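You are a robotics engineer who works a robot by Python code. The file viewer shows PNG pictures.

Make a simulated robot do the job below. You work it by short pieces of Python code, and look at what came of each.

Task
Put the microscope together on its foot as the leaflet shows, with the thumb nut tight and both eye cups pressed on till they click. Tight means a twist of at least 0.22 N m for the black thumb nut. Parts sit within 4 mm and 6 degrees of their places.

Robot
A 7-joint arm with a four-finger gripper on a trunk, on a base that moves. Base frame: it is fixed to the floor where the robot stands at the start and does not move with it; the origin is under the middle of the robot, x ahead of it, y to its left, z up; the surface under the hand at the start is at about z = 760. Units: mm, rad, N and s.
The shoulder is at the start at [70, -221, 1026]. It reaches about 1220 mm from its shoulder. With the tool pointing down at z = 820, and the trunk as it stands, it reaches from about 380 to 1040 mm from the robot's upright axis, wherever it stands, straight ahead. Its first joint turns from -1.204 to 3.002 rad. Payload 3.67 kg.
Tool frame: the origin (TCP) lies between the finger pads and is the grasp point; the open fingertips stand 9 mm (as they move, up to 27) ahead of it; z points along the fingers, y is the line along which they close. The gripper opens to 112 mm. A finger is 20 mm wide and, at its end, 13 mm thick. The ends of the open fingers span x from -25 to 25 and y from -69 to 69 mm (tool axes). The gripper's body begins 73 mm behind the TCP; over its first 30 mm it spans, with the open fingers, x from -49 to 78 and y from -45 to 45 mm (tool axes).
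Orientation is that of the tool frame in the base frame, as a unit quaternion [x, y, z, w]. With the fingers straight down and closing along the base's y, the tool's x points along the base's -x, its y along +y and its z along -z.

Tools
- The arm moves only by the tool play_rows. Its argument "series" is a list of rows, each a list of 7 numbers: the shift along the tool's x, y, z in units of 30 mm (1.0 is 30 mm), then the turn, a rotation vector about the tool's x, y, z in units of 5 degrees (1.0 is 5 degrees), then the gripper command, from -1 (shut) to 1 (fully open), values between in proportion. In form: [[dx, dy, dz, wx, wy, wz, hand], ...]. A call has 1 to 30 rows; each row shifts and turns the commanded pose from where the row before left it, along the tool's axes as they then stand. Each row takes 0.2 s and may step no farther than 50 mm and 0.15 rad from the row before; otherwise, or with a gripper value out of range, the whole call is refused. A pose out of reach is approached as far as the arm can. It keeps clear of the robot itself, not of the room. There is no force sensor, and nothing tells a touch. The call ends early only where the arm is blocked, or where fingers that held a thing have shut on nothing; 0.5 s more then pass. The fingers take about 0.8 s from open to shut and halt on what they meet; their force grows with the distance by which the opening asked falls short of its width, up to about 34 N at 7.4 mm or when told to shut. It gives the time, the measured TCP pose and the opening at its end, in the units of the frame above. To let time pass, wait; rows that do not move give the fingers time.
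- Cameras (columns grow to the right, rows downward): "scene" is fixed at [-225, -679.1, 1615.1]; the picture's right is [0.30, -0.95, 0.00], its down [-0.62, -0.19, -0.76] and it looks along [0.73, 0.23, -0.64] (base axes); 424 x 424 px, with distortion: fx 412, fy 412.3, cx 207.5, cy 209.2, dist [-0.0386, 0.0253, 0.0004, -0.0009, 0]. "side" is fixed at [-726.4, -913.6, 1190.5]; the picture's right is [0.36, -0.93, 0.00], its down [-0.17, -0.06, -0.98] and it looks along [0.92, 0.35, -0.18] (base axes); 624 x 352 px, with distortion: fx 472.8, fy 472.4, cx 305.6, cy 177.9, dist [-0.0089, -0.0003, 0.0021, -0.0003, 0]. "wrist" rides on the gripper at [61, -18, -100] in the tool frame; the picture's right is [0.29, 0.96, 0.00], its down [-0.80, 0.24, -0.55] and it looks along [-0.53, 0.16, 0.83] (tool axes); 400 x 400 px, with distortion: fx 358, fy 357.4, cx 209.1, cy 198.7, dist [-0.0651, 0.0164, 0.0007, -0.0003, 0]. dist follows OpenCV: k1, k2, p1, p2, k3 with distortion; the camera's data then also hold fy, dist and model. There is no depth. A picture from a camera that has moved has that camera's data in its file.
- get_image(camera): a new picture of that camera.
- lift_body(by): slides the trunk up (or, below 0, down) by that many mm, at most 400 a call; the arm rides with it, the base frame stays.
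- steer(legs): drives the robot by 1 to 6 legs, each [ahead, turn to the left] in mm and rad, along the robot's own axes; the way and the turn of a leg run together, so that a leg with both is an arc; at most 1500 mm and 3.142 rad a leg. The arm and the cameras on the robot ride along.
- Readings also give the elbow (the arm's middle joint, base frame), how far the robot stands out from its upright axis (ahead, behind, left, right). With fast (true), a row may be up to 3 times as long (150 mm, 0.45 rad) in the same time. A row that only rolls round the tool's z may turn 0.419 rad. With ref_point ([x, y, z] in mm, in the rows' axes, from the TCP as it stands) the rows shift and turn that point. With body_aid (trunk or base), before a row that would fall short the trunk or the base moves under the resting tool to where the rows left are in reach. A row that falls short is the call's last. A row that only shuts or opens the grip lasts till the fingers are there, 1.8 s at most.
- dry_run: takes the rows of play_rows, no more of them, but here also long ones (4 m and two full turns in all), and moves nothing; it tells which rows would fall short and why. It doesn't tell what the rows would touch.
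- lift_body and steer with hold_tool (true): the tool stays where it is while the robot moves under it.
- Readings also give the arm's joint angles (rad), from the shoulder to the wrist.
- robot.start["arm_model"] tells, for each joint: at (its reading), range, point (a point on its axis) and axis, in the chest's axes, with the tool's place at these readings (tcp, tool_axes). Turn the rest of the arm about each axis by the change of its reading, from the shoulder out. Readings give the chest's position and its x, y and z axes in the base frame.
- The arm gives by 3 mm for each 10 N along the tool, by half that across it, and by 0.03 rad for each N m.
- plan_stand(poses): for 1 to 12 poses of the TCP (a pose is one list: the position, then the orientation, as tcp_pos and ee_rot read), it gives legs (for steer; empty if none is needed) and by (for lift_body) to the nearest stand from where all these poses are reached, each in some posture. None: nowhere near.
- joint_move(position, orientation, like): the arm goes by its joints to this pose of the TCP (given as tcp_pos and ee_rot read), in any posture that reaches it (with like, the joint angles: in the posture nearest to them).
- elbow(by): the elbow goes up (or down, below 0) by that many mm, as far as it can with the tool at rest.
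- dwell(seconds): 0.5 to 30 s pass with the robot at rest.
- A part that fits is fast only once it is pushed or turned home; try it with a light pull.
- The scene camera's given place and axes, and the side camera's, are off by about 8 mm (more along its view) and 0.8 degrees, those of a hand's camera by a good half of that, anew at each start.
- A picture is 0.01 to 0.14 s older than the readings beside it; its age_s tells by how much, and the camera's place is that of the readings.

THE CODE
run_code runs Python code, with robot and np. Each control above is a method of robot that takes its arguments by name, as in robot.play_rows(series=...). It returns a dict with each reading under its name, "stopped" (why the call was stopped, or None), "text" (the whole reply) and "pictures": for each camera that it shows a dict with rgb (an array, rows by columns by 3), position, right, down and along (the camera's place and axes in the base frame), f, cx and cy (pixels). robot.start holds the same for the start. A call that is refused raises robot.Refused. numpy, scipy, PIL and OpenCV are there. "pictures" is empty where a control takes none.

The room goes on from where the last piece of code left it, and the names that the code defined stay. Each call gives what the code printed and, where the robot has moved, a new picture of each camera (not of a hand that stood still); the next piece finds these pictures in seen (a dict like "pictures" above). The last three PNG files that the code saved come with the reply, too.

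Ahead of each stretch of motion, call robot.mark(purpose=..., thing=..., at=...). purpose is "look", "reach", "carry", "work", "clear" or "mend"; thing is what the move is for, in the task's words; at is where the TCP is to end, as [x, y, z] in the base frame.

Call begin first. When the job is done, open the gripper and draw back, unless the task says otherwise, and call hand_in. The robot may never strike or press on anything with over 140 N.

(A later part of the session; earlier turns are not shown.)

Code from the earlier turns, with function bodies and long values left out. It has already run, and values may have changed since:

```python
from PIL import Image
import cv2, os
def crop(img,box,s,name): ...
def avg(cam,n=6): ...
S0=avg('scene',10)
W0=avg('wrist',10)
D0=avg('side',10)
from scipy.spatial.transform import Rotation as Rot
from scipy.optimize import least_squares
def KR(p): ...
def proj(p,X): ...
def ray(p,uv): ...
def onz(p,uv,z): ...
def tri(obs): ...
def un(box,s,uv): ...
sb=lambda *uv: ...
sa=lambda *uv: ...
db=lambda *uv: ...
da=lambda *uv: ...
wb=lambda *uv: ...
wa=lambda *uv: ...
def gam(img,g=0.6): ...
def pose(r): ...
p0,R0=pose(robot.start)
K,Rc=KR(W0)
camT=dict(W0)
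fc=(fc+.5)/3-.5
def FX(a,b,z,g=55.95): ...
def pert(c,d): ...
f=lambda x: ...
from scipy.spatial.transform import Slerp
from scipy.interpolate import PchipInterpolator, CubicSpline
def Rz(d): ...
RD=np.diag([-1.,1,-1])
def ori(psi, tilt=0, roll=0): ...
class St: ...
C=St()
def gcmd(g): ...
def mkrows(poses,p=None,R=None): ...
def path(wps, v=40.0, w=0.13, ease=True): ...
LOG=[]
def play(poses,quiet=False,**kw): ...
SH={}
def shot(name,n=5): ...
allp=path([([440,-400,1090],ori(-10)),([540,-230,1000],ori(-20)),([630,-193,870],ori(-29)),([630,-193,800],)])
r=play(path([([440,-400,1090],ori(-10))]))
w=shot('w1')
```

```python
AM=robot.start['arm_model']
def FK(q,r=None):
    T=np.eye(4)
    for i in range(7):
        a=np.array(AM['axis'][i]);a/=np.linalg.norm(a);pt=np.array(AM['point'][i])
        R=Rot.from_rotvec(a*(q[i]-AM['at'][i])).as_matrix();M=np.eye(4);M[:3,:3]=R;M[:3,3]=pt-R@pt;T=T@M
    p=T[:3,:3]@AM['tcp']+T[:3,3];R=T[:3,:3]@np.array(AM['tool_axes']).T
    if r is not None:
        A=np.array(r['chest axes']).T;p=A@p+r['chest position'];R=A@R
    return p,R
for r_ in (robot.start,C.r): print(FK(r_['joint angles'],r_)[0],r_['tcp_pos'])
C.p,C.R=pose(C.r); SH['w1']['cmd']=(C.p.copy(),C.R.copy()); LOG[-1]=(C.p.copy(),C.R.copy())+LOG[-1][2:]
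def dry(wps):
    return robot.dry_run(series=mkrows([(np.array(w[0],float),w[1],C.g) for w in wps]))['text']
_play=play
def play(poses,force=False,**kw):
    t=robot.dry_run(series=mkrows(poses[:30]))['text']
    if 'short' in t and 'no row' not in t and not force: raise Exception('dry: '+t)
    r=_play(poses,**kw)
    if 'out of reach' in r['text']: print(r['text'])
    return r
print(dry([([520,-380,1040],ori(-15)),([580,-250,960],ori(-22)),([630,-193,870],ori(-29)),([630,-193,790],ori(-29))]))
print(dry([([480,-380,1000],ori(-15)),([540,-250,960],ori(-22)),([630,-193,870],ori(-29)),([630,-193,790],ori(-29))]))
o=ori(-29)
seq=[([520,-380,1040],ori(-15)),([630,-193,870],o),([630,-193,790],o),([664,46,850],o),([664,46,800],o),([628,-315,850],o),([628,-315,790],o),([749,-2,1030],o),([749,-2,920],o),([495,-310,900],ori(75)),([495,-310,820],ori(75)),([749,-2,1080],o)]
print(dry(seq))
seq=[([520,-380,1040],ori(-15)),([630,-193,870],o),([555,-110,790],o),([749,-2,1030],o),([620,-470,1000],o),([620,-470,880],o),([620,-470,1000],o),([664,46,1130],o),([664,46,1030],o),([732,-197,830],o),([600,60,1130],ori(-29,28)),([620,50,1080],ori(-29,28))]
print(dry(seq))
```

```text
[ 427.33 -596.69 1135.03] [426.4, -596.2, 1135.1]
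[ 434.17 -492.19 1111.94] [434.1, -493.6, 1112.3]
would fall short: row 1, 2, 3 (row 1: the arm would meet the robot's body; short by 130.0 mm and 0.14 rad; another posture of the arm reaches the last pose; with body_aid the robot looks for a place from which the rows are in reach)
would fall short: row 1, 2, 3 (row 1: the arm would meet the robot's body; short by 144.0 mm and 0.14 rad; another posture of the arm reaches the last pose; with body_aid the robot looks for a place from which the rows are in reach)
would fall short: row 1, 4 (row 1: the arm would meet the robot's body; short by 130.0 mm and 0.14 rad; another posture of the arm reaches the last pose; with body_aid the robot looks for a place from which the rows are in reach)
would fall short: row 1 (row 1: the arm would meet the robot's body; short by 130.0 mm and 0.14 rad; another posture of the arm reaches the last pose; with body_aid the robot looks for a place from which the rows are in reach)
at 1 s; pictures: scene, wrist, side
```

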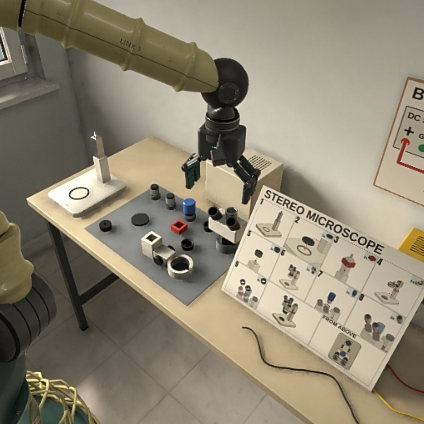

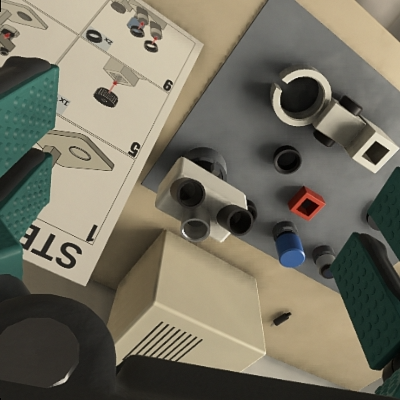

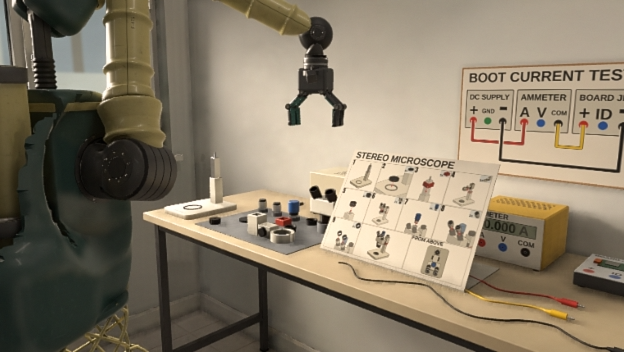

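```python
RG=np.array(AM['range'])
def elbowp(q):
    T=np.eye(4)
    for i in range(3):
        a=np.array(AM['axis'][i]);a/=np.linalg.norm(a);pt=np.array(AM['point'][i])
        R=Rot.from_rotvec(a*(q[i]-AM['at'][i])).as_matrix();M=np.eye(4);M[:3,:3]=R;M[:3,3]=pt-R@pt;T=T@M
    return T[:3,:3]@AM['point'][3]+T[:3,3]+C.r['chest position']
def IK(p,R,q0,q2=None):
    def f(q):
        a,A=FK(q,C.r)
        return np.r_[(a-p)/10,Rot.from_matrix(A@R.T).as_rotvec()*50,(q-q0)*0.05,0 if q2 is None else (q[1]-q2)*3]
    r=least_squares(f,np.clip(q0,RG[:,0]+.01,RG[:,1]-.01),bounds=(RG[:,0],RG[:,1]));return r.x,np.linalg.norm(r.fun[:6])
q0=np.array(C.r['joint angles'])
for q2 in (0.1,0.35,0.6,0.9):
    q,e=IK(np.array([510,-300,1010.]),ori(-17),q0,q2);print('q2',q2,q,round(e,3),elbowp(q))
    for p,R in [([630,-193,790],o),([664,46,800],o),([749,-2,1030],o),([495,-310,820],ori(75)),([620,-470,880],o),([664,46,1130],o),([600,60,1130],ori(-29,28))]:
        q,e=IK(np.array(p,float),R,q);print('    ',p,q,round(e,3),elbowp(q))
```

```text
q2 0.1 [ 2.97 -0.3  -0.38  2.26  0.45 -0.88 -0.35] 0.232 [ 190.71  -80.34 1512.93]
     [630, -193, 790] [ 2.51 -0.35 -0.18  2.1   0.77 -0.57 -0.12] 0.0 [ 387.63  -48.35 1401.48]
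     [664, 46, 800] [ 2.54 -0.4   0.23  1.88  0.33 -0.6   0.65] 0.0 [ 368.54   -9.83 1397.44]
     [749, -2, 1030] [ 2.69 -0.29  0.13  1.61  0.23 -1.06  0.64] 0.0 [ 318.57  -66.47 1457.19]
     [495, -310, 820] [ 2.76  0.41 -0.04  2.4  -0.87 -0.48 -0.69] 0.0 [ 279.6  -429.12 1455.24]
     [620, -470, 880] [ 2.71  0.29 -0.31  1.99 -0.19 -0.66  0.25] 0.0 [ 310.49 -381.6  1459.47]
     [664, 46, 1130] [ 2.9  -0.25  0.29  1.66  0.17 -1.17  0.78] 0.0 [ 226.22  -83.94 1503.81]
     [600, 60, 1130] [ 2.97 -0.03  0.7   1.94 -0.68 -0.97  1.56] 0.0 [ 187.99 -182.9  1532.02]
q2 0.35 [ 2.97 -0.29 -0.37  2.26  0.44 -0.87 -0.34] 0.375 [ 190.99  -84.85 1514.14]
     [630, -193, 790] [ 2.52 -0.34 -0.17  2.1   0.76 -0.56 -0.11] 0.0 [ 387.83  -51.66 1402.82]
     [664, 46, 800] [ 2.54 -0.4   0.23  1.88  0.33 -0.6   0.65] 0.0 [ 368.54   -9.83 1397.44]
     [749, -2, 1030] [ 2.69 -0.29  0.13  1.61  0.23 -1.06  0.64] 0.0 [ 318.57  -66.47 1457.19]
     [495, -310, 820] [ 2.76  0.41 -0.04  2.4  -0.87 -0.48 -0.69] 0.0 [ 279.6  -429.12 1455.24]
     [620, -470, 880] [ 2.71  0.29 -0.31  1.99 -0.19 -0.66  0.25] 0.0 [ 310.49 -381.6  1459.47]
     [664, 46, 1130] [ 2.9  -0.25  0.29  1.66  0.17 -1.17  0.78] 0.0 [ 226.22  -83.94 1503.81]
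     [600, 60, 1130] [ 2.97 -0.03  0.7   1.94 -0.68 -0.97  1.56] 0.0 [ 187.99 -182.9  1532.02]
q2 0.6 [ 2.97 -0.28 -0.37  2.26  0.43 -0.87 -0.33] 0.522 [ 191.27  -89.54 1515.35]
     [630, -193, 790] [ 2.52 -0.34 -0.17  2.1   0.75 -0.56 -0.1 ] 0.0 [ 388.04  -55.09 1404.17]
     [664, 46, 800] [ 2.54 -0.4   0.23  1.88  0.33 -0.6   0.65] 0.0 [ 368.54   -9.83 1397.44]
     [749, -2, 1030] [ 2.69 -0.29  0.13  1.61  0.23 -1.06  0.64] 0.0 [ 318.57  -66.47 1457.19]
     [495, -310, 820] [ 2.76  0.41 -0.04  2.4  -0.87 -0.48 -0.69] 0.0 [ 279.6  -429.12 1455.24]
     [620, -470, 880] [ 2.71  0.29 -0.31  1.99 -0.19 -0.66  0.25] 0.0 [ 310.49 -381.6  1459.47]
     [664, 46, 1130] [ 2.9  -0.25  0.29  1.66  0.17 -1.17  0.78] 0.0 [ 226.22  -83.94 1503.81]
     [600, 60, 1130] [ 2.97 -0.03  0.7   1.94 -0.68 -0.97  1.56] 0.0 [ 187.99 -182.9  1532.02]
q2 0.9 [ 2.97 -0.27 -0.36  2.26  0.42 -0.86 -0.31] 0.704 [ 191.61  -95.4  1516.8 ]
     [630, -193, 790] [ 2.52 -0.33 -0.16  2.1   0.73 -0.55 -0.09] 0.0 [ 388.29  -59.38 1405.81]
     [664, 46, 800] [ 2.54 -0.4   0.23  1.88  0.33 -0.6   0.65] 0.0 [ 368.54   -9.83 1397.44]
     [749, -2, 1030] [ 2.69 -0.29  0.13  1.61  0.23 -1.06  0.64] 0.0 [ 318.57  -66.47 1457.19]
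     [495, -310, 820] [ 2.76  0.41 -0.04  2.4  -0.87 -0.48 -0.69] 0.0 [ 279.6  -429.12 1455.24]
     [620, -470, 880] [ 2.71  0.29 -0.31  1.99 -0.19 -0.66  0.25] 0.0 [ 310.49 -381.6  1459.47]
     [664, 46, 1130] [ 2.9  -0.25  0.29  1.66  0.17 -1.17  0.78] 0.0 [ 226.22  -83.94 1503.81]
     [600, 60, 1130] [ 2.97 -0.03  0.7   1.94 -0.68 -0.97  1.56] 0.0 [ 187.99 -182.9  1532.02]
at 1 s; pictures: none, as the robot has not moved
```

```python
def swivel(q):
    e=elbowp(q);p,R=FK(q,C.r);w=p-221.5*R[:,2];s=np.array([70,-221,0])+C.r['chest position']
    n=(w-s)/np.linalg.norm(w-s);up=np.array([0,0,1.])-n*n[2];up/=np.linalg.norm(up);rt=np.cross(n,up)
    return np.degrees(np.arctan2((e-s)@rt,(e-s)@up))
def IKs(p,R,sw,q0=np.array([2.4,.3,.3,1.9,-.5,-.8,.8])):
    def f(q):
        a,A=FK(q,C.r)
        return np.r_[(a-p)/10,Rot.from_matrix(A@R.T).as_rotvec()*50,(swivel(q)-sw)/5]
    r=least_squares(f,q0);return r.x
keys=[([510,-300,1010.],ori(-17)),([630,-193,790],o),([555,-110,790],o),([664,46,800],o),([749,-2,1030],o),([495,-310,820],ori(75)),([495,-310,950],ori(75)),([620,-470,880],o),([664,46,1130],o),([600,60,1130],ori(-29,28))]
for dz in (0,150,300):
  for sw in (15,35):
    print(dz,sw)
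    for p,R in keys: print('   ',p,IKs(np.array(p)-[0,0,dz],R,sw))
```

```text
0 15
    [510, -300, 1010.0] [ 3.09  0.24 -0.05  2.27 -0.32 -0.84  0.45]
    [630, -193, 790] [ 2.51  0.19  0.19  2.1  -0.57 -0.5   1.06]
    [555, -110, 790] [ 2.55  0.1   0.32  2.25 -0.67 -0.43  1.35]
    [664, 46, 800] [ 2.42 -0.08  0.49  1.88 -0.46 -0.63  1.31]
    [749, -2, 1030] [ 2.6   0.02  0.46  1.61 -0.29 -1.06  1.04]
    [495, -310, 820] [ 2.76  0.32 -0.08  2.4  -0.7  -0.41 -0.85]
    [495, -310, 950] [ 3.02  0.26 -0.09  2.34 -0.39 -0.69 -1.12]
    [620, -470, 880] [ 2.74  0.4  -0.24  1.99 -0.41 -0.69  0.44]
    [664, 46, 1130] [ 2.76  0.04  0.58  1.66 -0.25 -1.19  1.14]
    [600, 60, 1130] [ 2.88  0.06  0.8   1.94 -0.82 -1.06  1.68]
0 35
    [510, -300, 1010.0] [ 3.08  0.54  0.12  2.27 -0.67 -0.99  0.81]
    [630, -193, 790] [ 2.42  0.47  0.41  2.1  -1.04 -0.73  1.44]
    [555, -110, 790] [ 2.42  0.38  0.53  2.25 -1.13 -0.69  1.73]
    [664, 46, 800] [ 2.26  0.15  0.71  1.88 -0.91 -0.81  1.65]
    [749, -2, 1030] [ 2.46  0.22  0.73  1.61 -0.63 -1.18  1.3 ]
    [495, -310, 820] [ 2.76  0.63  0.08  2.4  -1.14 -0.68 -0.46]
    [495, -310, 950] [ 3.03  0.57  0.07  2.34 -0.78 -0.88 -0.73]
    [620, -470, 880] [ 2.79  0.68 -0.06  1.99 -0.84 -0.87  0.79]
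    [664, 46, 1130] [ 2.6   0.22  0.85  1.66 -0.56 -1.29  1.4 ]
    [600, 60, 1130] [ 2.66  0.23  1.05  1.94 -1.07 -1.31  1.87]
150 15
    [510, -300, 1010.0] [ 2.82  0.29 -0.05  2.36 -0.56 -0.5   0.65]
    [630, -193, 790] [ 2.23  0.18  0.18  2.05 -0.93 -0.32  1.38]
    [555, -110, 790] [ 2.24  0.05  0.28  2.19 -1.27 -0.26  1.91]
    [664, 46, 800] [ 2.18 -0.15  0.41  1.83 -0.63 -0.44  1.44]
    [749, -2, 1030] [ 2.44 -0.01  0.43  1.7  -0.36 -0.82  1.1 ]
    [495, -310, 820] [ 2.4   0.38 -0.03  2.35 -1.55 -0.25 -0.04]
    [495, -310, 950] [ 2.71  0.33 -0.08  2.4  -0.78 -0.38 -0.78]
    [620, -470, 880] [ 2.49  0.49 -0.18  1.99 -0.6  -0.47  0.6 ]
    [664, 46, 1130] [ 2.64 -0.    0.55  1.81 -0.32 -0.92  1.2 ]
    [600, 60, 1130] [ 2.74 -0.02  0.75  2.08 -1.03 -0.86  1.95]
150 35
    [510, -300, 1010.0] [ 2.81  0.6   0.11  2.36 -1.   -0.74  1.06]
    [630, -193, 790] [ 2.14  0.45  0.41  2.05 -1.35 -0.6   1.67]
    [555, -110, 790] [ 2.13  0.33  0.48  2.19 -1.53 -0.58  2.04]
    [664, 46, 800] [ 2.05  0.08  0.64  1.83 -1.12 -0.67  1.79]
    [749, -2, 1030] [ 2.31  0.2   0.68  1.7  -0.76 -0.97  1.39]
    [495, -310, 820] [ 2.38  0.69  0.14  2.35 -1.64 -0.58 -0.06]
    [495, -310, 950] [ 2.71  0.64  0.08  2.4  -1.2  -0.66 -0.41]
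    [620, -470, 880] [ 2.52  0.77  0.    1.99 -1.09 -0.7   0.96]
    [664, 46, 1130] [ 2.48  0.21  0.79  1.81 -0.69 -1.05  1.5 ]
    [600, 60, 1130] [ 2.52  0.17  0.96  2.08 -1.27 -1.14  2.1 ]
300 15
    [510, -300, 1010.0] [ 2.48  0.34 -0.02  2.35 -1.2  -0.28  1.25]
    [630, -193, 790] [ 1.94  0.16  0.18  1.9  -1.38 -0.23  1.8 ]
    [555, -110, 790] [ 1.94  0.    0.24  2.04  1.21  0.24 -0.61]
    [664, 46, 800] [ 1.92 -0.21  0.33  1.69 -0.81 -0.33  1.6 ]
    [749, -2, 1030] [ 2.24 -0.06  0.38  1.7  -0.46 -0.62  1.17]
    [495, -310, 820] [ 2.04  0.41  0.04  2.2  -2.29 -0.29  0.65]
    [495, -310, 950] [ 2.35  0.38 -0.02  2.34 -1.69 -0.25  0.09]
    [620, -470, 880] [ 2.19  0.56 -0.08  1.9  -0.89 -0.32  0.85]
    [664, 46, 1130] [ 2.46 -0.06  0.5   1.88 -0.43 -0.67  1.28]
    [600, 60, 1130] [ 2.54 -0.15  0.68  2.13 -1.35 -0.72  2.31]
300 35
    [510, -300, 1010.0] [ 2.46  0.65  0.15  2.35 -1.47 -0.6   1.43]
    [630, -193, 790] [ 1.85  0.42  0.43  1.9  -1.62 -0.52  1.86]
    [555, -110, 790] [ 1.85  0.27  0.45  2.04 -1.85 -0.53  2.27]
    [664, 46, 800] [ 1.81  0.02  0.56  1.69 -1.31 -0.57  1.9 ]
    [749, -2, 1030] [ 2.12  0.16  0.63  1.7  -0.92 -0.8   1.49]
    [495, -310, 820] [ 1.99  0.71  0.25  2.2  -2.03 -0.56  0.22]
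    [495, -310, 950] [ 2.33  0.69  0.15  2.34 -1.71 -0.58 -0.02]
    [620, -470, 880] [ 2.18  0.84  0.15  1.9  -1.35 -0.58  1.14]
    [664, 46, 1130] [ 2.3   0.16  0.73  1.88 -0.87 -0.85  1.62]
    [600, 60, 1130] [ 2.33  0.06  0.86  2.13 -1.53 -1.03  2.37]
at 1 s; pictures: none, as the robot has not moved
```

```python
robot.mark(purpose='reach',thing='stage plate',at=[630,-193,790])
r=robot.lift_body(by=130,hold_tool=True); C.r=r; print(r['text'])
tp=np.array([490,-300,1010.]);tR=ori(-12)
q=IKs(tp,tR,32);print(q)
r=robot.joint_move(position=tp.tolist(),orientation=Rot.from_matrix(tR).as_quat().tolist(),like=q.tolist()); print(r['text'])
C.r=r;C.p=tp;C.R=tR;LOG.append((C.p.copy(),C.R.copy(),C.g,r))
print(FK(r['joint angles'],r)[0])
w=shot('w2'); crop(gam(w['rgb'],.7),(0,0,400,400),3,'a.png')
```

```text
t: 4.1
tcp_pos: [434.0, -493.7, 1111.8]
ee_rot: [0.047, 0.999, 0.001, 0.0]
finger_gap: 111.9
joint angles: [2.81, -0.168, -0.834, 2.276, 0.496, -0.824, -1.047]
elbow: [256.5, -162.0, 1637.9]
trunk travel left (down, up): [-604.0, 236.0]
robot x, y, heading: [-2.4, -0.6, 0.001]
stands out: [496.0, 280.0, 300.0, 573.0]
chest position: [1.0, -0.3, 1155.2]
chest axes: [[1.0, 0.0, 0.0], [0.0, 1.0, 0.0003], [0.0, -0.0003, 1.0]]
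[ 2.89  0.55  0.07  2.4  -0.91 -0.72  0.9 ]
t: 7.6
tcp_pos: [490.3, -300.8, 1009.4]
ee_rot: [0.104, 0.995, 0.002, 0.0]
finger_gap: 111.9
joint angles: [2.892, 0.543, 0.061, 2.396, -0.901, -0.714, 0.892]
elbow: [215.6, -488.8, 1580.9]
trunk travel left (down, up): [-604.0, 236.0]
robot x, y, heading: [-2.4, -0.6, 0.001]
stands out: [561.0, 280.0, 300.0, 579.0]
chest position: [1.3, -0.4, 1155.3]
chest axes: [[1.0, 0.0, -0.0004], [0.0, 1.0, 0.0004], [0.0004, -0.0004, 1.0]]
[ 490.72 -300.04 1009.16]
w2 cam in tool(read) [ 61.27 -17.45 -99.34] (cmd) [ 60.75 -18.64 -98.7 ]
at 8 s; pictures: scene, wrist, side, a.png
```

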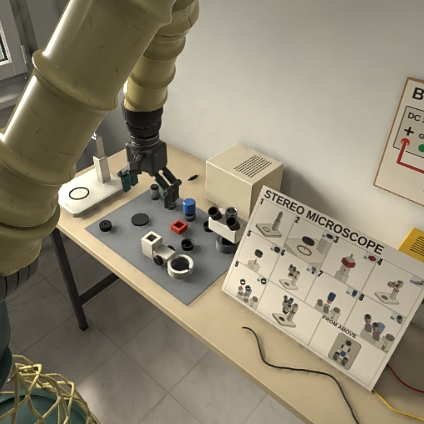

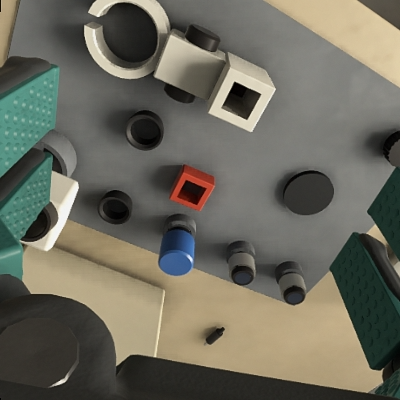

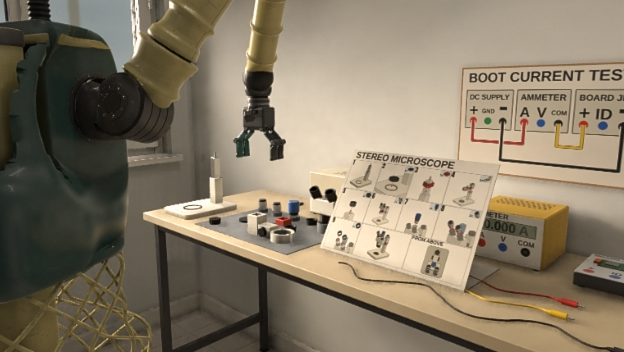

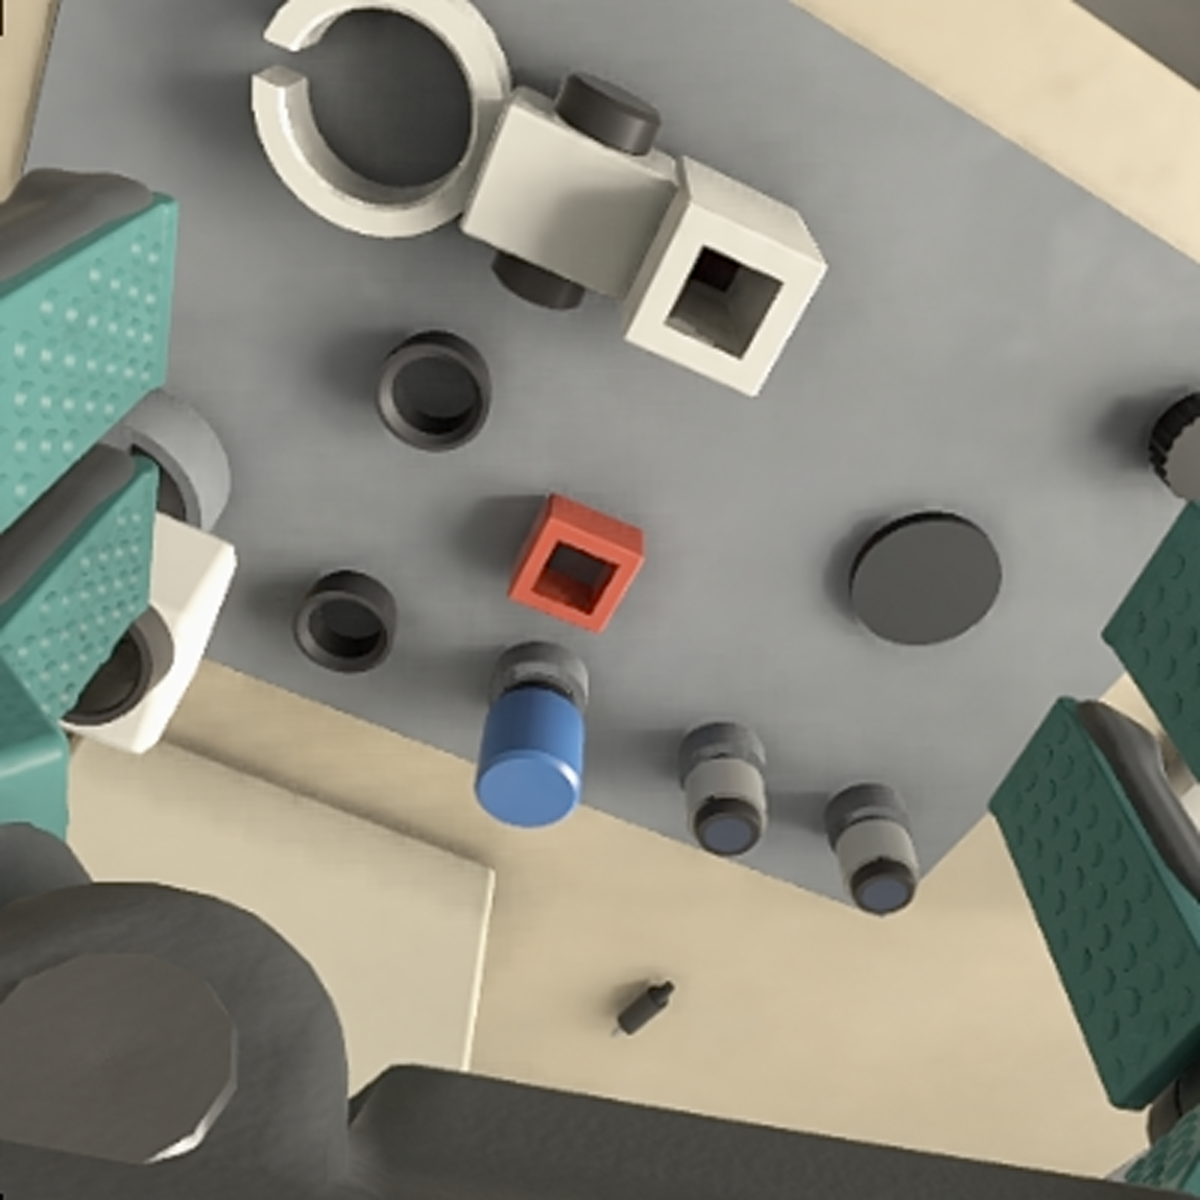

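```python
Rct=Rot.from_matrix([KR(SH[k])[1]@pose(SH[k]['r'])[1] for k in SH]).mean().as_matrix()
for k in SH: print(np.degrees(Rot.from_matrix(Rct.T@KR(SH[k])[1]@pose(SH[k]['r'])[1]).as_rotvec()))
camT['position']=np.array([61,-18,-99.6]);camT['right'],camT['down'],camT['along']=Rct
HE=np.array([-.8,-2.8,3,.0035,.001,-.002])
def camat(p,R,he=None,rgb=None):
    c=pert(camT,HE if he is None else he);K,Rc=KR(c)
    c['position']=p+R@c['position'];c['right'],c['down'],c['along']=Rc@R.T;c['rgb']=rgb;return c
def bestpose(w):
    p,R=pose(w['r']);a,A=w['cmd']
    return (p+a)/2,Rot.from_matrix([R,A]).mean().as_matrix()
t3=lambda *uv:(np.array(uv)+.5)/3-.5
OBS={
'leafTL':{'w0':t3(601,866),'w1':t3(258,858),'S':sa(243,50),'D':da(243,58)},
'leafBL':{'w0':t3(840,212),'w1':t3(612,133),'S':sa(32,570),'D':da(30,642)},
'boxTL':{'w0':t3(902,1066),'w1':t3(797,1061),'S':sb(857,207),'D':db(962,190)},
'boxTR':{'w0':t3(637,909),'w1':t3(466,910)},
'boxBL':{'w0':t3(857,857),'w1':t3(766,835),'w2':t3(494,870)},
'sqA':{'w1':t3(1129,422),'w2':t3(704,245)},
'sqB':{'w1':t3(1169,453),'w2':t3(784,282)},
'sqC':{'w1':t3(1127,495),'w2':t3(742,359)},
'sqD':{'w1':t3(1088,465),'w2':t3(665,324)},
'sqOC':{'w1':t3(1125,520),'w2':t3(754,397)},
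'sqOD':{'w1':t3(1056,472),'w2':t3(625,337)},
'redC':{'w0':wb(627,783),'w1':t3(926,662),'w2':t3(598,633)},
'redtop':{'w0':wb(635,718),'w1':t3(923,620),'w2':t3(574,577),'S':sb(721,521),'D':db(802,471)},
'bluetop':{'w1':t3(875,772),'w2':t3(528,788),'S':sb(771,410),'D':db(863,367)},
'cup1':{'w0':wb(582,508),'w1':t3(863,484),'w2':t3(432,398)},
'sqtop':{'w1':t3(1128,459),'w2':t3(724,303),'S':sb(584,587),'D':db(641,445)},
'ep1':{'w2':t3(883,891),'S':sb(597,331),'D':db(676,357)},
'ep2':{'w2':t3(727,832),'S':sb(676,378),'D':db(761,378)},
'matnear':{'w0':t3(1063,80),'S':sb(762,926),'D':db(820,686)},
'matleft':{'S':sb(248,543),'D':db(270,499)},
'stud':{'S':sb(299,60),'D':db(390,74)},
'ring':{'S':sb(221,367),'D':db(256,403)},
'nut':{'S':sb(352,519),'D':db(390,470)},
'plate':{'w2':t3(926,582),'S':sb(526,493)},
'pin':{'w0':t3(928,960),'w1':t3(868,943),'w2':t3(669,987)},
'phototube':{'S':sb(982,457),'w0':wb(208,795),'w1':t3(586,688)},
'tubeL':{'S':sb(892,457),'w0':wb(422,775),'D':db(984,294),'w1':t3(723,667)},
'tubeR':{'S':sb(983,508),'w0':wb(235,636),'D':db(1080,313),'w1':t3(574,579)},
}
def BA0():
    names=list(OBS);sh=['w0','w1','w2']
    def cams(x):
        he=x[:6];d={'S':pert(S0,x[6:12]),'D':pert(D0,x[12:18])}
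        for i,k in enumerate(sh):
            p,R=bestpose(SH[k]);e=x[18+6*i:24+6*i];d[k]=camat(p+e[:3],Rot.from_rotvec(e[3:]).as_matrix()@R,he)
        return d
    x0=np.zeros(36);x0[:6]=HE;c=cams(x0)
    X0=np.concatenate([tri([(c[k],uv) for k,uv in OBS[n].items()])[0] for n in names])
    sig=np.r_[[3]*3,[.006]*3,[7]*3,[.012]*3,[7]*3,[.012]*3,([.5]*3+[.0015]*3)*3]
    def f(x):
        c=cams(x);X=x[36:].reshape(-1,3)
        return np.r_[np.concatenate([proj(c[k],X[i])[0]-uv for i,n in enumerate(names) for k,uv in OBS[n].items()])/.5,x[:36]/sig,(proj(pert(camT,x[:6]),FX(24.55,4.8,9))-fc).ravel()/.8]
    r=least_squares(f,np.r_[x0,X0],loss='soft_l1',x_scale='jac');return r,names,cams(r.x)
r,names,cm=BA0()
print(r.x[:36].reshape(-1,6)*[1,1,1,57.3,57.3,57.3],np.std(r.fun))
for n,X in zip(names,r.x[36:].reshape(-1,3)):print(n,X)
HE=r.x[:6];SC=cm['S'];DC=cm['D']
```

```text
[-0.05 -0.07 -0.03]
[0.11 0.06 0.01]
[-0.06  0.01  0.02]
[[-0.69 -2.93  3.16  0.23  0.02 -0.04]
 [-4.94  0.98  5.16 -0.39 -0.56  0.92]
 [-0.63  2.35 -1.74 -0.07  0.11 -0.05]
 [ 0.23 -0.1   0.07 -0.04  0.01 -0.08]
 [ 0.02  0.16 -0.12  0.06  0.    0.05]
 [-0.24 -0.07  0.04 -0.   -0.01 -0.01]] 0.4528977937352857
leafTL [ 587.12 -559.65 1024.03]
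leafBL [ 448.63 -501.28  767.22]
boxTL [ 805.63 -339.91  912.1 ]
boxTR [ 729.68 -505.24  912.05]
boxBL [ 806.13 -338.94  766.53]
sqA [ 501.24 -283.09  824.  ]
sqB [ 509.71 -260.58  822.89]
sqC [ 531.89 -268.69  822.88]
sqD [ 523.01 -291.03  824.33]
sqOC [ 543.34 -263.54  821.72]
sqOD [ 528.76 -301.44  821.8 ]
redC [ 656.74 -300.93  783.11]
redtop [ 632.95 -311.26  783.03]
bluetop [ 695.76 -322.22  826.09]
cup1 [ 570.52 -361.66  777.88]
sqtop [ 516.54 -275.74  823.05]
ep1 [ 758.86 -175.79  807.81]
ep2 [ 730.37 -244.39  807.36]
matnear [ 373.29 -434.31  763.08]
matleft [543.26 -33.52 762.74]
stud [770.58  24.   967.42]
ring [677.93  66.06 776.73]
nut [568.6  -94.31 778.62]
plate [ 629.6  -181.76  773.99]
pin [ 888.07 -249.09  764.67]
phototube [ 621.56 -474.93  890.71]
tubeL [ 597.78 -428.8   895.66]
tubeR [ 571.46 -488.41  896.2 ]
at 8 s; pictures: none, as the robot has not moved
```

```python
print(onz(cm['w2'],t3(926,582),768))
pp=path([([575,-200,915],ori(-22),92)]);print(robot.dry_run(series=mkrows(pp))['text'])
robot.mark(purpose='reach',thing='stage plate',at=[636,-178,790])
play(pp)
w=shot('w3'); crop(gam(w['rgb'],.7),(0,0,400,400),3,'a.png')
play(path([([634,-178,840],ori(-24),72)]))
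w=shot('w4'); crop(gam(w['rgb'],.7),(0,0,400,400),3,'b.png')
```

```text
[ 633.25 -179.45  768.  ]
every row is in reach
t 9.3 tcp [ 576.3 -200.2  914. ] err [ 1.3 -0.2 -1. ] rot err(deg,base) [ 0.    0.   -0.15] gap 93.2 q [2.536, 0.291, 0.227, 2.232, -0.855, -0.497, 1.206]
w3 cam in tool(read) [ 60.42 -19.2  -98.2 ] (cmd) [ 59.19 -18.74 -97.2 ]
t 10.7 tcp [ 633.5 -177.7  840.9] err [-0.5  0.3  0.9] rot err(deg,base) [ 0.11 -0.02 -0.01] gap 72.0 q [2.34, 0.216, 0.244, 2.072, -0.852, -0.436, 1.241]
w4 cam in tool(read) [ 59.39 -17.71 -97.21] (cmd) [ 59.93 -17.82 -98.1 ]
at 11 s; pictures: scene, wrist, side, a.png, b.png
```

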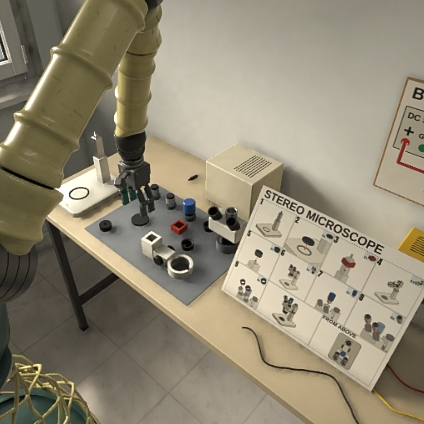

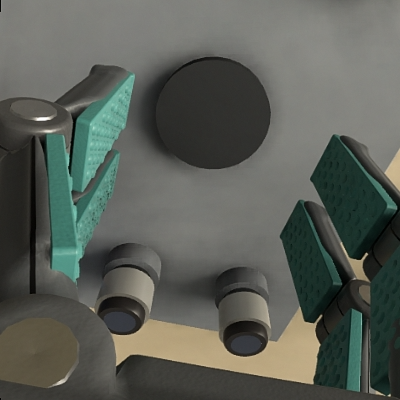

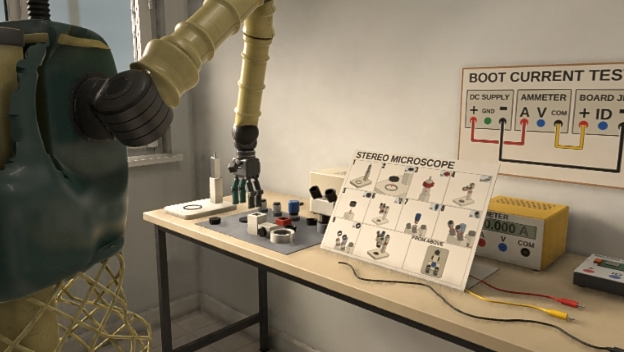

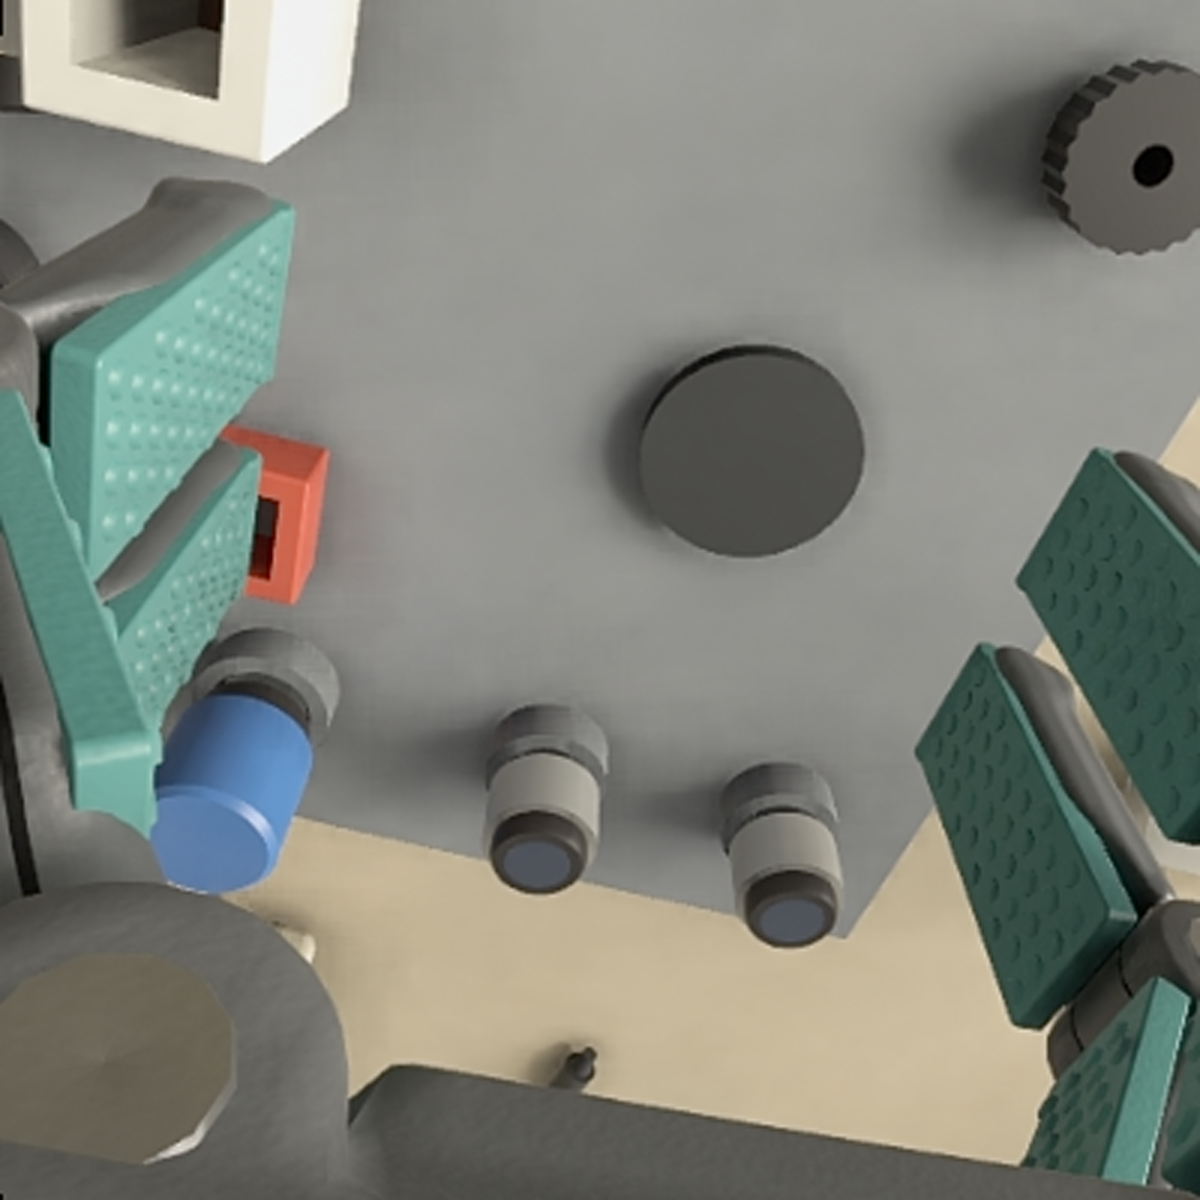

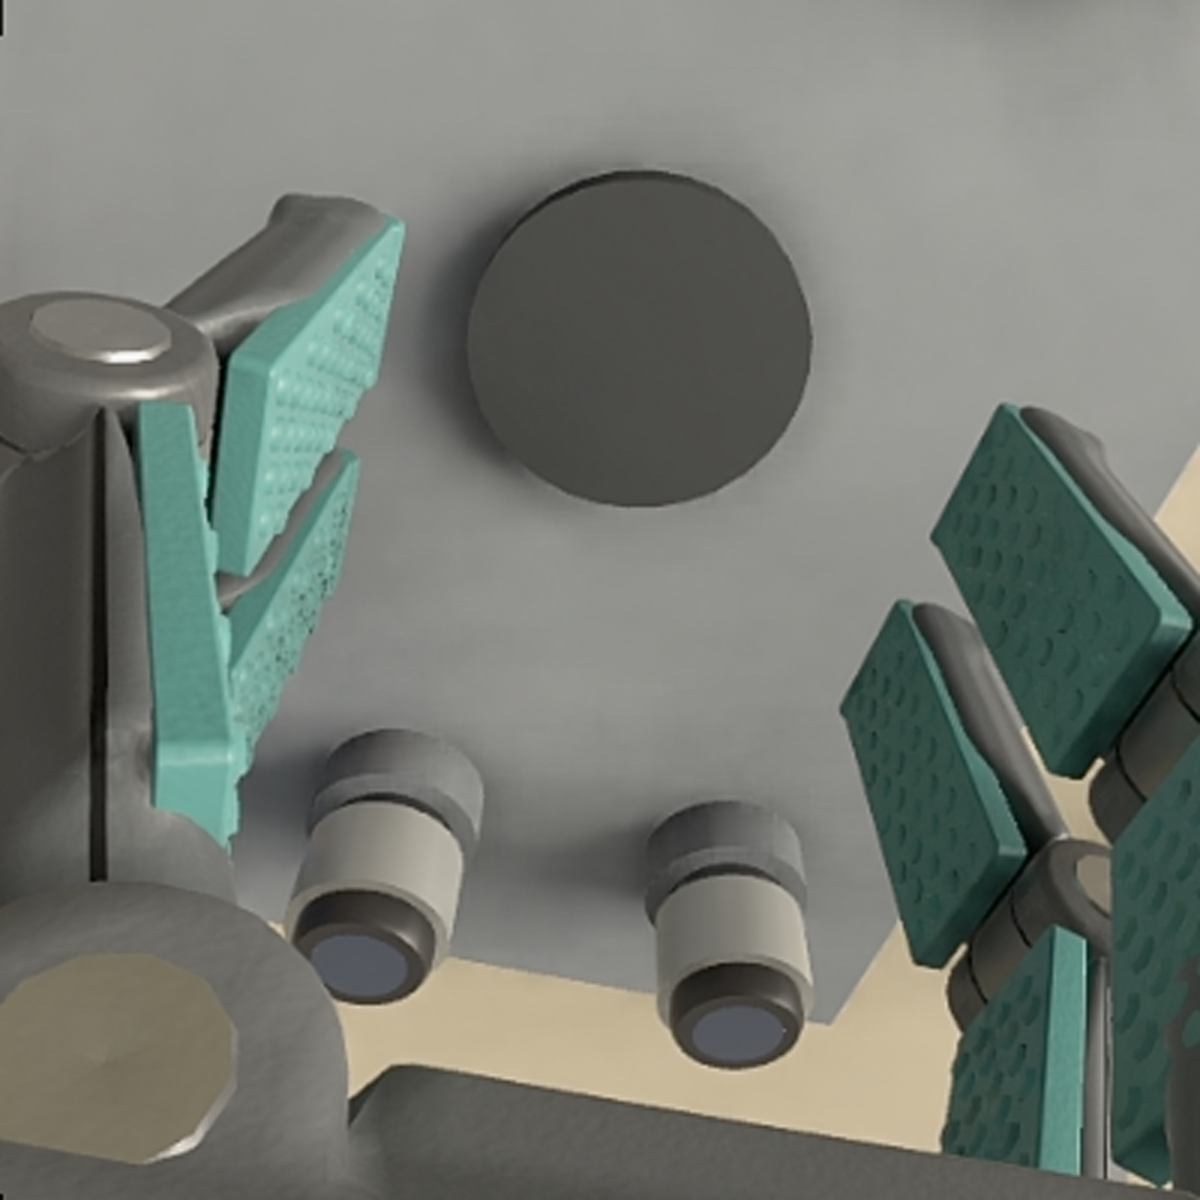

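```python
def addobs(k,d):
    for n,uv in d.items(): OBS.setdefault(n,{})[k]=t3(*uv)
addobs('w3',dict(sqC=(218,100),sqD=(70,68),sqOC=(266,164),sqOD=(22,106),redC=(294,604),ep1=(790,915),ep2=(538,861),nut=(1153,165),plate=(752,457),matfar=(845,939),pin=(586,1053)))
addobs('w4',dict(ep1=(738,1034),ep2=(359,963),plate=(640,342),matfar=(831,1025)))
OBS['plate']['w2']=t3(926,581)
FO=[(111.9,fc),
(92.6,np.array([t3(*u) for u in [(295,207),(274,378),(262,455),(244,590),(1098,448),(1016,583),(981,644),(915,751)]])),
(72.0,np.array([t3(*u) for u in [(405,222),(374,383),(359,459),(np.nan,np.nan),(1003,404),(931,540),(898,600),(839,711)]]))]
def bestpose(w):
    p,R=pose(w['r']);a,A=w['cmd']
    return .3*p+.7*a,Rot.from_matrix([R,A]).mean([.3,.7]).as_matrix()
from scipy.sparse import lil_matrix
def BA(sh,verbose=True):
    names=[n for n in OBS if sum(k in sh+['S','D'] for k in OBS[n])>=2];n0=18+6*len(sh);nf=2*len(FO)+2
    bp={k:bestpose(SH[k]) for k in sh}
    def cams(x):
        he=x[:6];d={'S':pert(S0,x[6:12]),'D':pert(D0,x[12:18])}
        for i,k in enumerate(sh):
            p,R=bp[k];e=x[18+6*i:24+6*i];d[k]=camat(p+e[:3],Rot.from_rotvec(e[3:]).as_matrix()@R,he,SH[k]['rgb'])
        return d
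    x0=np.zeros(n0);x0[:6]=HE;c=cams(x0)
    X0=np.concatenate([tri([(c[k],uv) for k,uv in OBS[n].items() if k in c])[0] for n in names])
    sig=np.r_[[3]*3,[.006]*3,[7]*3,[.012]*3,[7]*3,[.012]*3,([.4]*3+[.0012]*3)*len(sh)]
    idx={k:[i for i,n in enumerate(names) if k in OBS[n]] for k in c};uv={k:np.array([OBS[names[i]][k] for i in idx[k]]) for k in c}
    def f(x):
        c=cams(x);X=x[n0+nf:].reshape(-1,3);F=x[n0:n0+nf]
        fr=[np.r_[np.nan_to_num((proj(pert(camT,x[:6]),FX(F[0],F[1],F[2+2*i],F[3+2*i]/2))-u).ravel())/.6,(F[3+2*i]-g)/.7] for i,(g,u) in enumerate(FO)]
        return np.r_[np.concatenate([(proj(c[k],X[idx[k]])-uv[k]).ravel() for k in c if idx[k]])/.5,x[:n0]/sig,np.concatenate(fr),(F[2]-9)/.5]
    r=least_squares(f,np.r_[x0,24.5,4.8,np.array([[9+(112-g)*.35,g] for g,u in FO]).ravel(),X0],loss='soft_l1',x_scale='jac')
    PT=dict(zip(names,r.x[n0+nf:].reshape(-1,3)))
    if verbose:
        for k,v in zip(['he','S','D']+sh,r.x[:n0].reshape(-1,6)*[1,1,1,57.3,57.3,57.3]):print(k,v)
        print('fingers',r.x[n0:n0+nf],'std',np.std(r.fun))
    return r.x[:6],cams(r.x),PT
HE,cm,PT=BA(['w0','w1','w2','w3','w4'])
for n in PT:print(n,PT[n])
from scipy.ndimage import map_coordinates, gaussian_filter
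def circ(c,r,ax=(0,0,1),a0=0,a1=360,n=48,ref=(1,0,0)):
    ax=np.array(ax,float);ax/=np.linalg.norm(ax);e1=np.array(ref,float);e1-=ax*(e1@ax);e1/=np.linalg.norm(e1);e2=np.cross(ax,e1)
    t=np.radians(np.linspace(a0,a1,n));return np.array(c)+r*(np.outer(np.cos(t),e1)+np.outer(np.sin(t),e2))
def seg(a,b,n=10,m=.12): return np.array(a)+np.outer(np.linspace(m,1-m,n),np.array(b)-np.array(a))
def show(cam,curves,name='a.png',box=None,s=None,g=.7,pts=None,grid=False):
    img=cam['rgb'];H,W=img.shape[:2]
    if box is None: box=(0,0,W,H)
    x0,y0,x1,y1=box; s=s or max(1,int(1200/max(x1-x0,y1-y0)))
    c=np.clip(cv2.resize(gam(img,g)[y0:y1,x0:x1],None,fx=s,fy=s,interpolation=cv2.INTER_CUBIC),0,255).astype(np.uint8).copy()
    cols=[(255,0,0),(0,255,0),(0,200,255),(255,255,0),(255,0,255)]
    tf=lambda u:np.round((((u-[x0,y0])+.5)*s-.5)*16).astype(np.int32)
    for i,X in enumerate(curves): cv2.polylines(c,[tf(proj(cam,X))],False,cols[i%5],1,cv2.LINE_AA,4)
    if pts is not None:
        for u in tf(np.array(pts)): cv2.circle(c,tuple(int(a) for a in u),32,(255,255,0),-1,cv2.LINE_AA,4)
    Image.fromarray(c).save(name);return s
# plate size
for k,us in (('w4',[(468,340),(812,340),(640,507),(640,179),(640,170)]),('w3',[(640,458),(865,452),(750,557),(757,358),(757,345)])):
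    print([np.linalg.norm((onz(cm[k],t3(*u),PT['plate'][2])-PT['plate'])[:2]).round(2) for u in us])
```

```text
he [-0.66 -3.19  3.43  0.13 -0.08 -0.14]
S [-5.83 -0.99  5.54 -0.35 -0.61  1.05]
D [-1.62 -0.35 -3.86  0.05  0.03  0.04]
w0 [ 0.22 -0.13  0.01 -0.06  0.01 -0.07]
w1 [ 0.02  0.2  -0.1   0.05  0.01  0.05]
w2 [-0.11  0.26  0.04  0.04  0.01  0.02]
w3 [-0.42 -0.67  0.56 -0.04 -0.07 -0.11]
w4 [ 0.24  0.08 -0.4   0.01  0.01  0.02]
fingers [ 24.64   4.95   8.94 111.72  16.66  92.92  22.12  71.91] std 0.6167611344035643
leafTL [ 587.37 -559.21 1024.18]
leafBL [ 449.29 -500.71  766.9 ]
boxTL [ 805.46 -339.02  913.  ]
boxTR [ 729.87 -504.43  912.61]
boxBL [ 806.86 -337.51  766.82]
sqA [ 501.62 -282.36  823.99]
sqB [ 510.03 -259.84  823.  ]
sqC [ 532.25 -267.83  822.79]
sqD [ 524.35 -290.22  823.56]
sqOC [ 543.25 -262.79  822.19]
sqOD [ 529.27 -300.92  822.56]
redC [ 658.05 -299.17  781.7 ]
redtop [ 633.37 -310.22  783.29]
bluetop [ 696.25 -321.08  826.33]
cup1 [ 571.12 -360.74  777.83]
sqtop [ 516.86 -274.97  823.17]
ep1 [ 758.23 -174.53  809.42]
ep2 [ 729.6  -243.19  808.78]
matnear [ 373.73 -433.81  762.71]
matleft [541.76 -32.98 764.06]
stud [768.45  24.51 969.28]
ring [675.88  66.59 778.56]
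nut [566.18 -94.12 780.47]
plate [ 630.84 -178.73  771.42]
pin [ 886.29 -248.55  766.24]
phototube [ 621.84 -474.28  891.07]
tubeL [ 598.01 -428.18  896.01]
tubeR [ 571.81 -487.84  896.4 ]
matfar [ 831.99 -149.58  760.06]
[np.float64(27.41), np.float64(27.48), np.float64(29.72), np.float64(25.5), np.float64(26.78)]
[np.float64(27.56), np.float64(28.06), np.float64(29.52), np.float64(25.37), np.float64(28.57)]
at 11 s; pictures: none, as the robot has not moved
```

```python
def edges(cam,X,rng,pol=0,thr=1.5):
    img=cam['rgb'];u=proj(cam,X);t=np.gradient(u,axis=0);t/=np.linalg.norm(t,axis=1)[:,None]+1e-9;n=np.c_[t[:,1],-t[:,0]]
    s=np.arange(-rng-1,rng+1.01,.125);pr=0
    for k in(-.8,0,.8):
        q=u[:,None]+k*t[:,None]+s[None,:,None]*n[:,None]
        pr=pr+np.stack([map_coordinates(img[...,c],[q[...,1],q[...,0]],order=1,mode='nearest') for c in range(3)],-1)/3
    g=gaussian_filter(pr,(0,4,0),order=(0,1,0),mode='nearest')*8
    m=np.sqrt((g**2).mean(-1))
    if pol: m=m*(pol*g.mean(-1)>0)
    pk=np.zeros_like(m,bool);pk[:,1:-1]=(m[:,1:-1]>=m[:,2:])&(m[:,1:-1]>m[:,:-2]);pk&=np.abs(s)[None]<=rng
    sc=pk*(m>thr)*np.sqrt(m)*np.exp(-.5*(s/(.7*rng))**2)
    j=sc.argmax(1);ok=sc.max(1)>0;e=u+s[j][:,None]*n
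    H,W=img.shape[:2];ok&=(e[:,0]>2)&(e[:,1]>2)&(e[:,0]<W-3)&(e[:,1]<H-3)
    # skip green pads
    gr=((pr[...,1]-pr[...,0])>np.maximum(8,.25*pr[...,1]))&(pr[...,1]>=pr[...,2]-3)
    near=np.abs(s[None]-s[j][:,None])<1.3
    ok&=~(gr&near).any(1)
    return e,n,ok
def efit(model,x0,sig=None,rngs=(4,2.5,1.5,1.2),verbose=True):
    x0=np.array(x0,float);x=x0.copy();sig=np.full(len(x),1e3) if sig is None else np.array(sig,float)
    for rng in rngs:
        E=[edges(m[0],m[1],rng,*m[2:]) for m in model(x)]
        f=lambda x:np.r_[np.concatenate([(((proj(m[0],m[1])-e)*n).sum(1))[ok] for m,(e,n,ok) in zip(model(x),E)])/.35,(x-x0)/sig]
        r=least_squares(f,x,loss='soft_l1',x_scale='jac');x=r.x
    res=r.fun[:-len(x)]*.35
    efit.sd=np.sqrt(np.diag(np.linalg.pinv(r.jac.T@r.jac)));efit.E=E
    if verbose: print('fit',x,'sd',efit.sd,'n',len(res),'mad',np.median(np.abs(res)).round(2))
    return x
def showm(model,x,cam,name,box=None,pad=15,**k):
    cs=[m[1] for m in model(x) if m[0]['rgb'] is cam['rgb']]
    cam=[m[0] for m in model(x) if m[0]['rgb'] is cam['rgb']][0]
    if box is None:
        u=proj(cam,np.vstack(cs));H,W=cam['rgb'].shape[:2]
        box=(max(0,int(u[:,0].min())-pad),max(0,int(u[:,1].min())-pad),min(W,int(u[:,0].max())+pad),min(H,int(u[:,1].max())+pad))
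    s=show(cam,cs,name,box,**k);print(name,'box',box,'s',s)
def facing(cam,c,r,ax=(0,0,1),half=70,n=20,far=False):
    ref=cam['position']-np.array(c);return circ(c,r,ax,-half,half,n,-ref if far else ref)
def mplate(x): return [m for k in('w2','w3','w4') for m in [(cm[k],circ(x[:3],x[3])),(cm[k],facing(cm[k],x[:3]-[0,0,x[4]],x[3],half=50))]]
x=efit(mplate,[633,-179,769,27.5,5]);showm(mplate,x,cm['w4'],'a.png');showm(mplate,x,cm['w3'],'b.png');PLATE=x
```

```text
fit [ 633.15 -178.99  770.85   27.75    6.9 ] sd [0.08 0.04 0.18 0.04 0.21] n 200 mad 0.19
a.png box (140, 40, 285, 183) s 8
b.png box (197, 100, 302, 200) s 11
at 11 s; pictures: a.png, b.png
```

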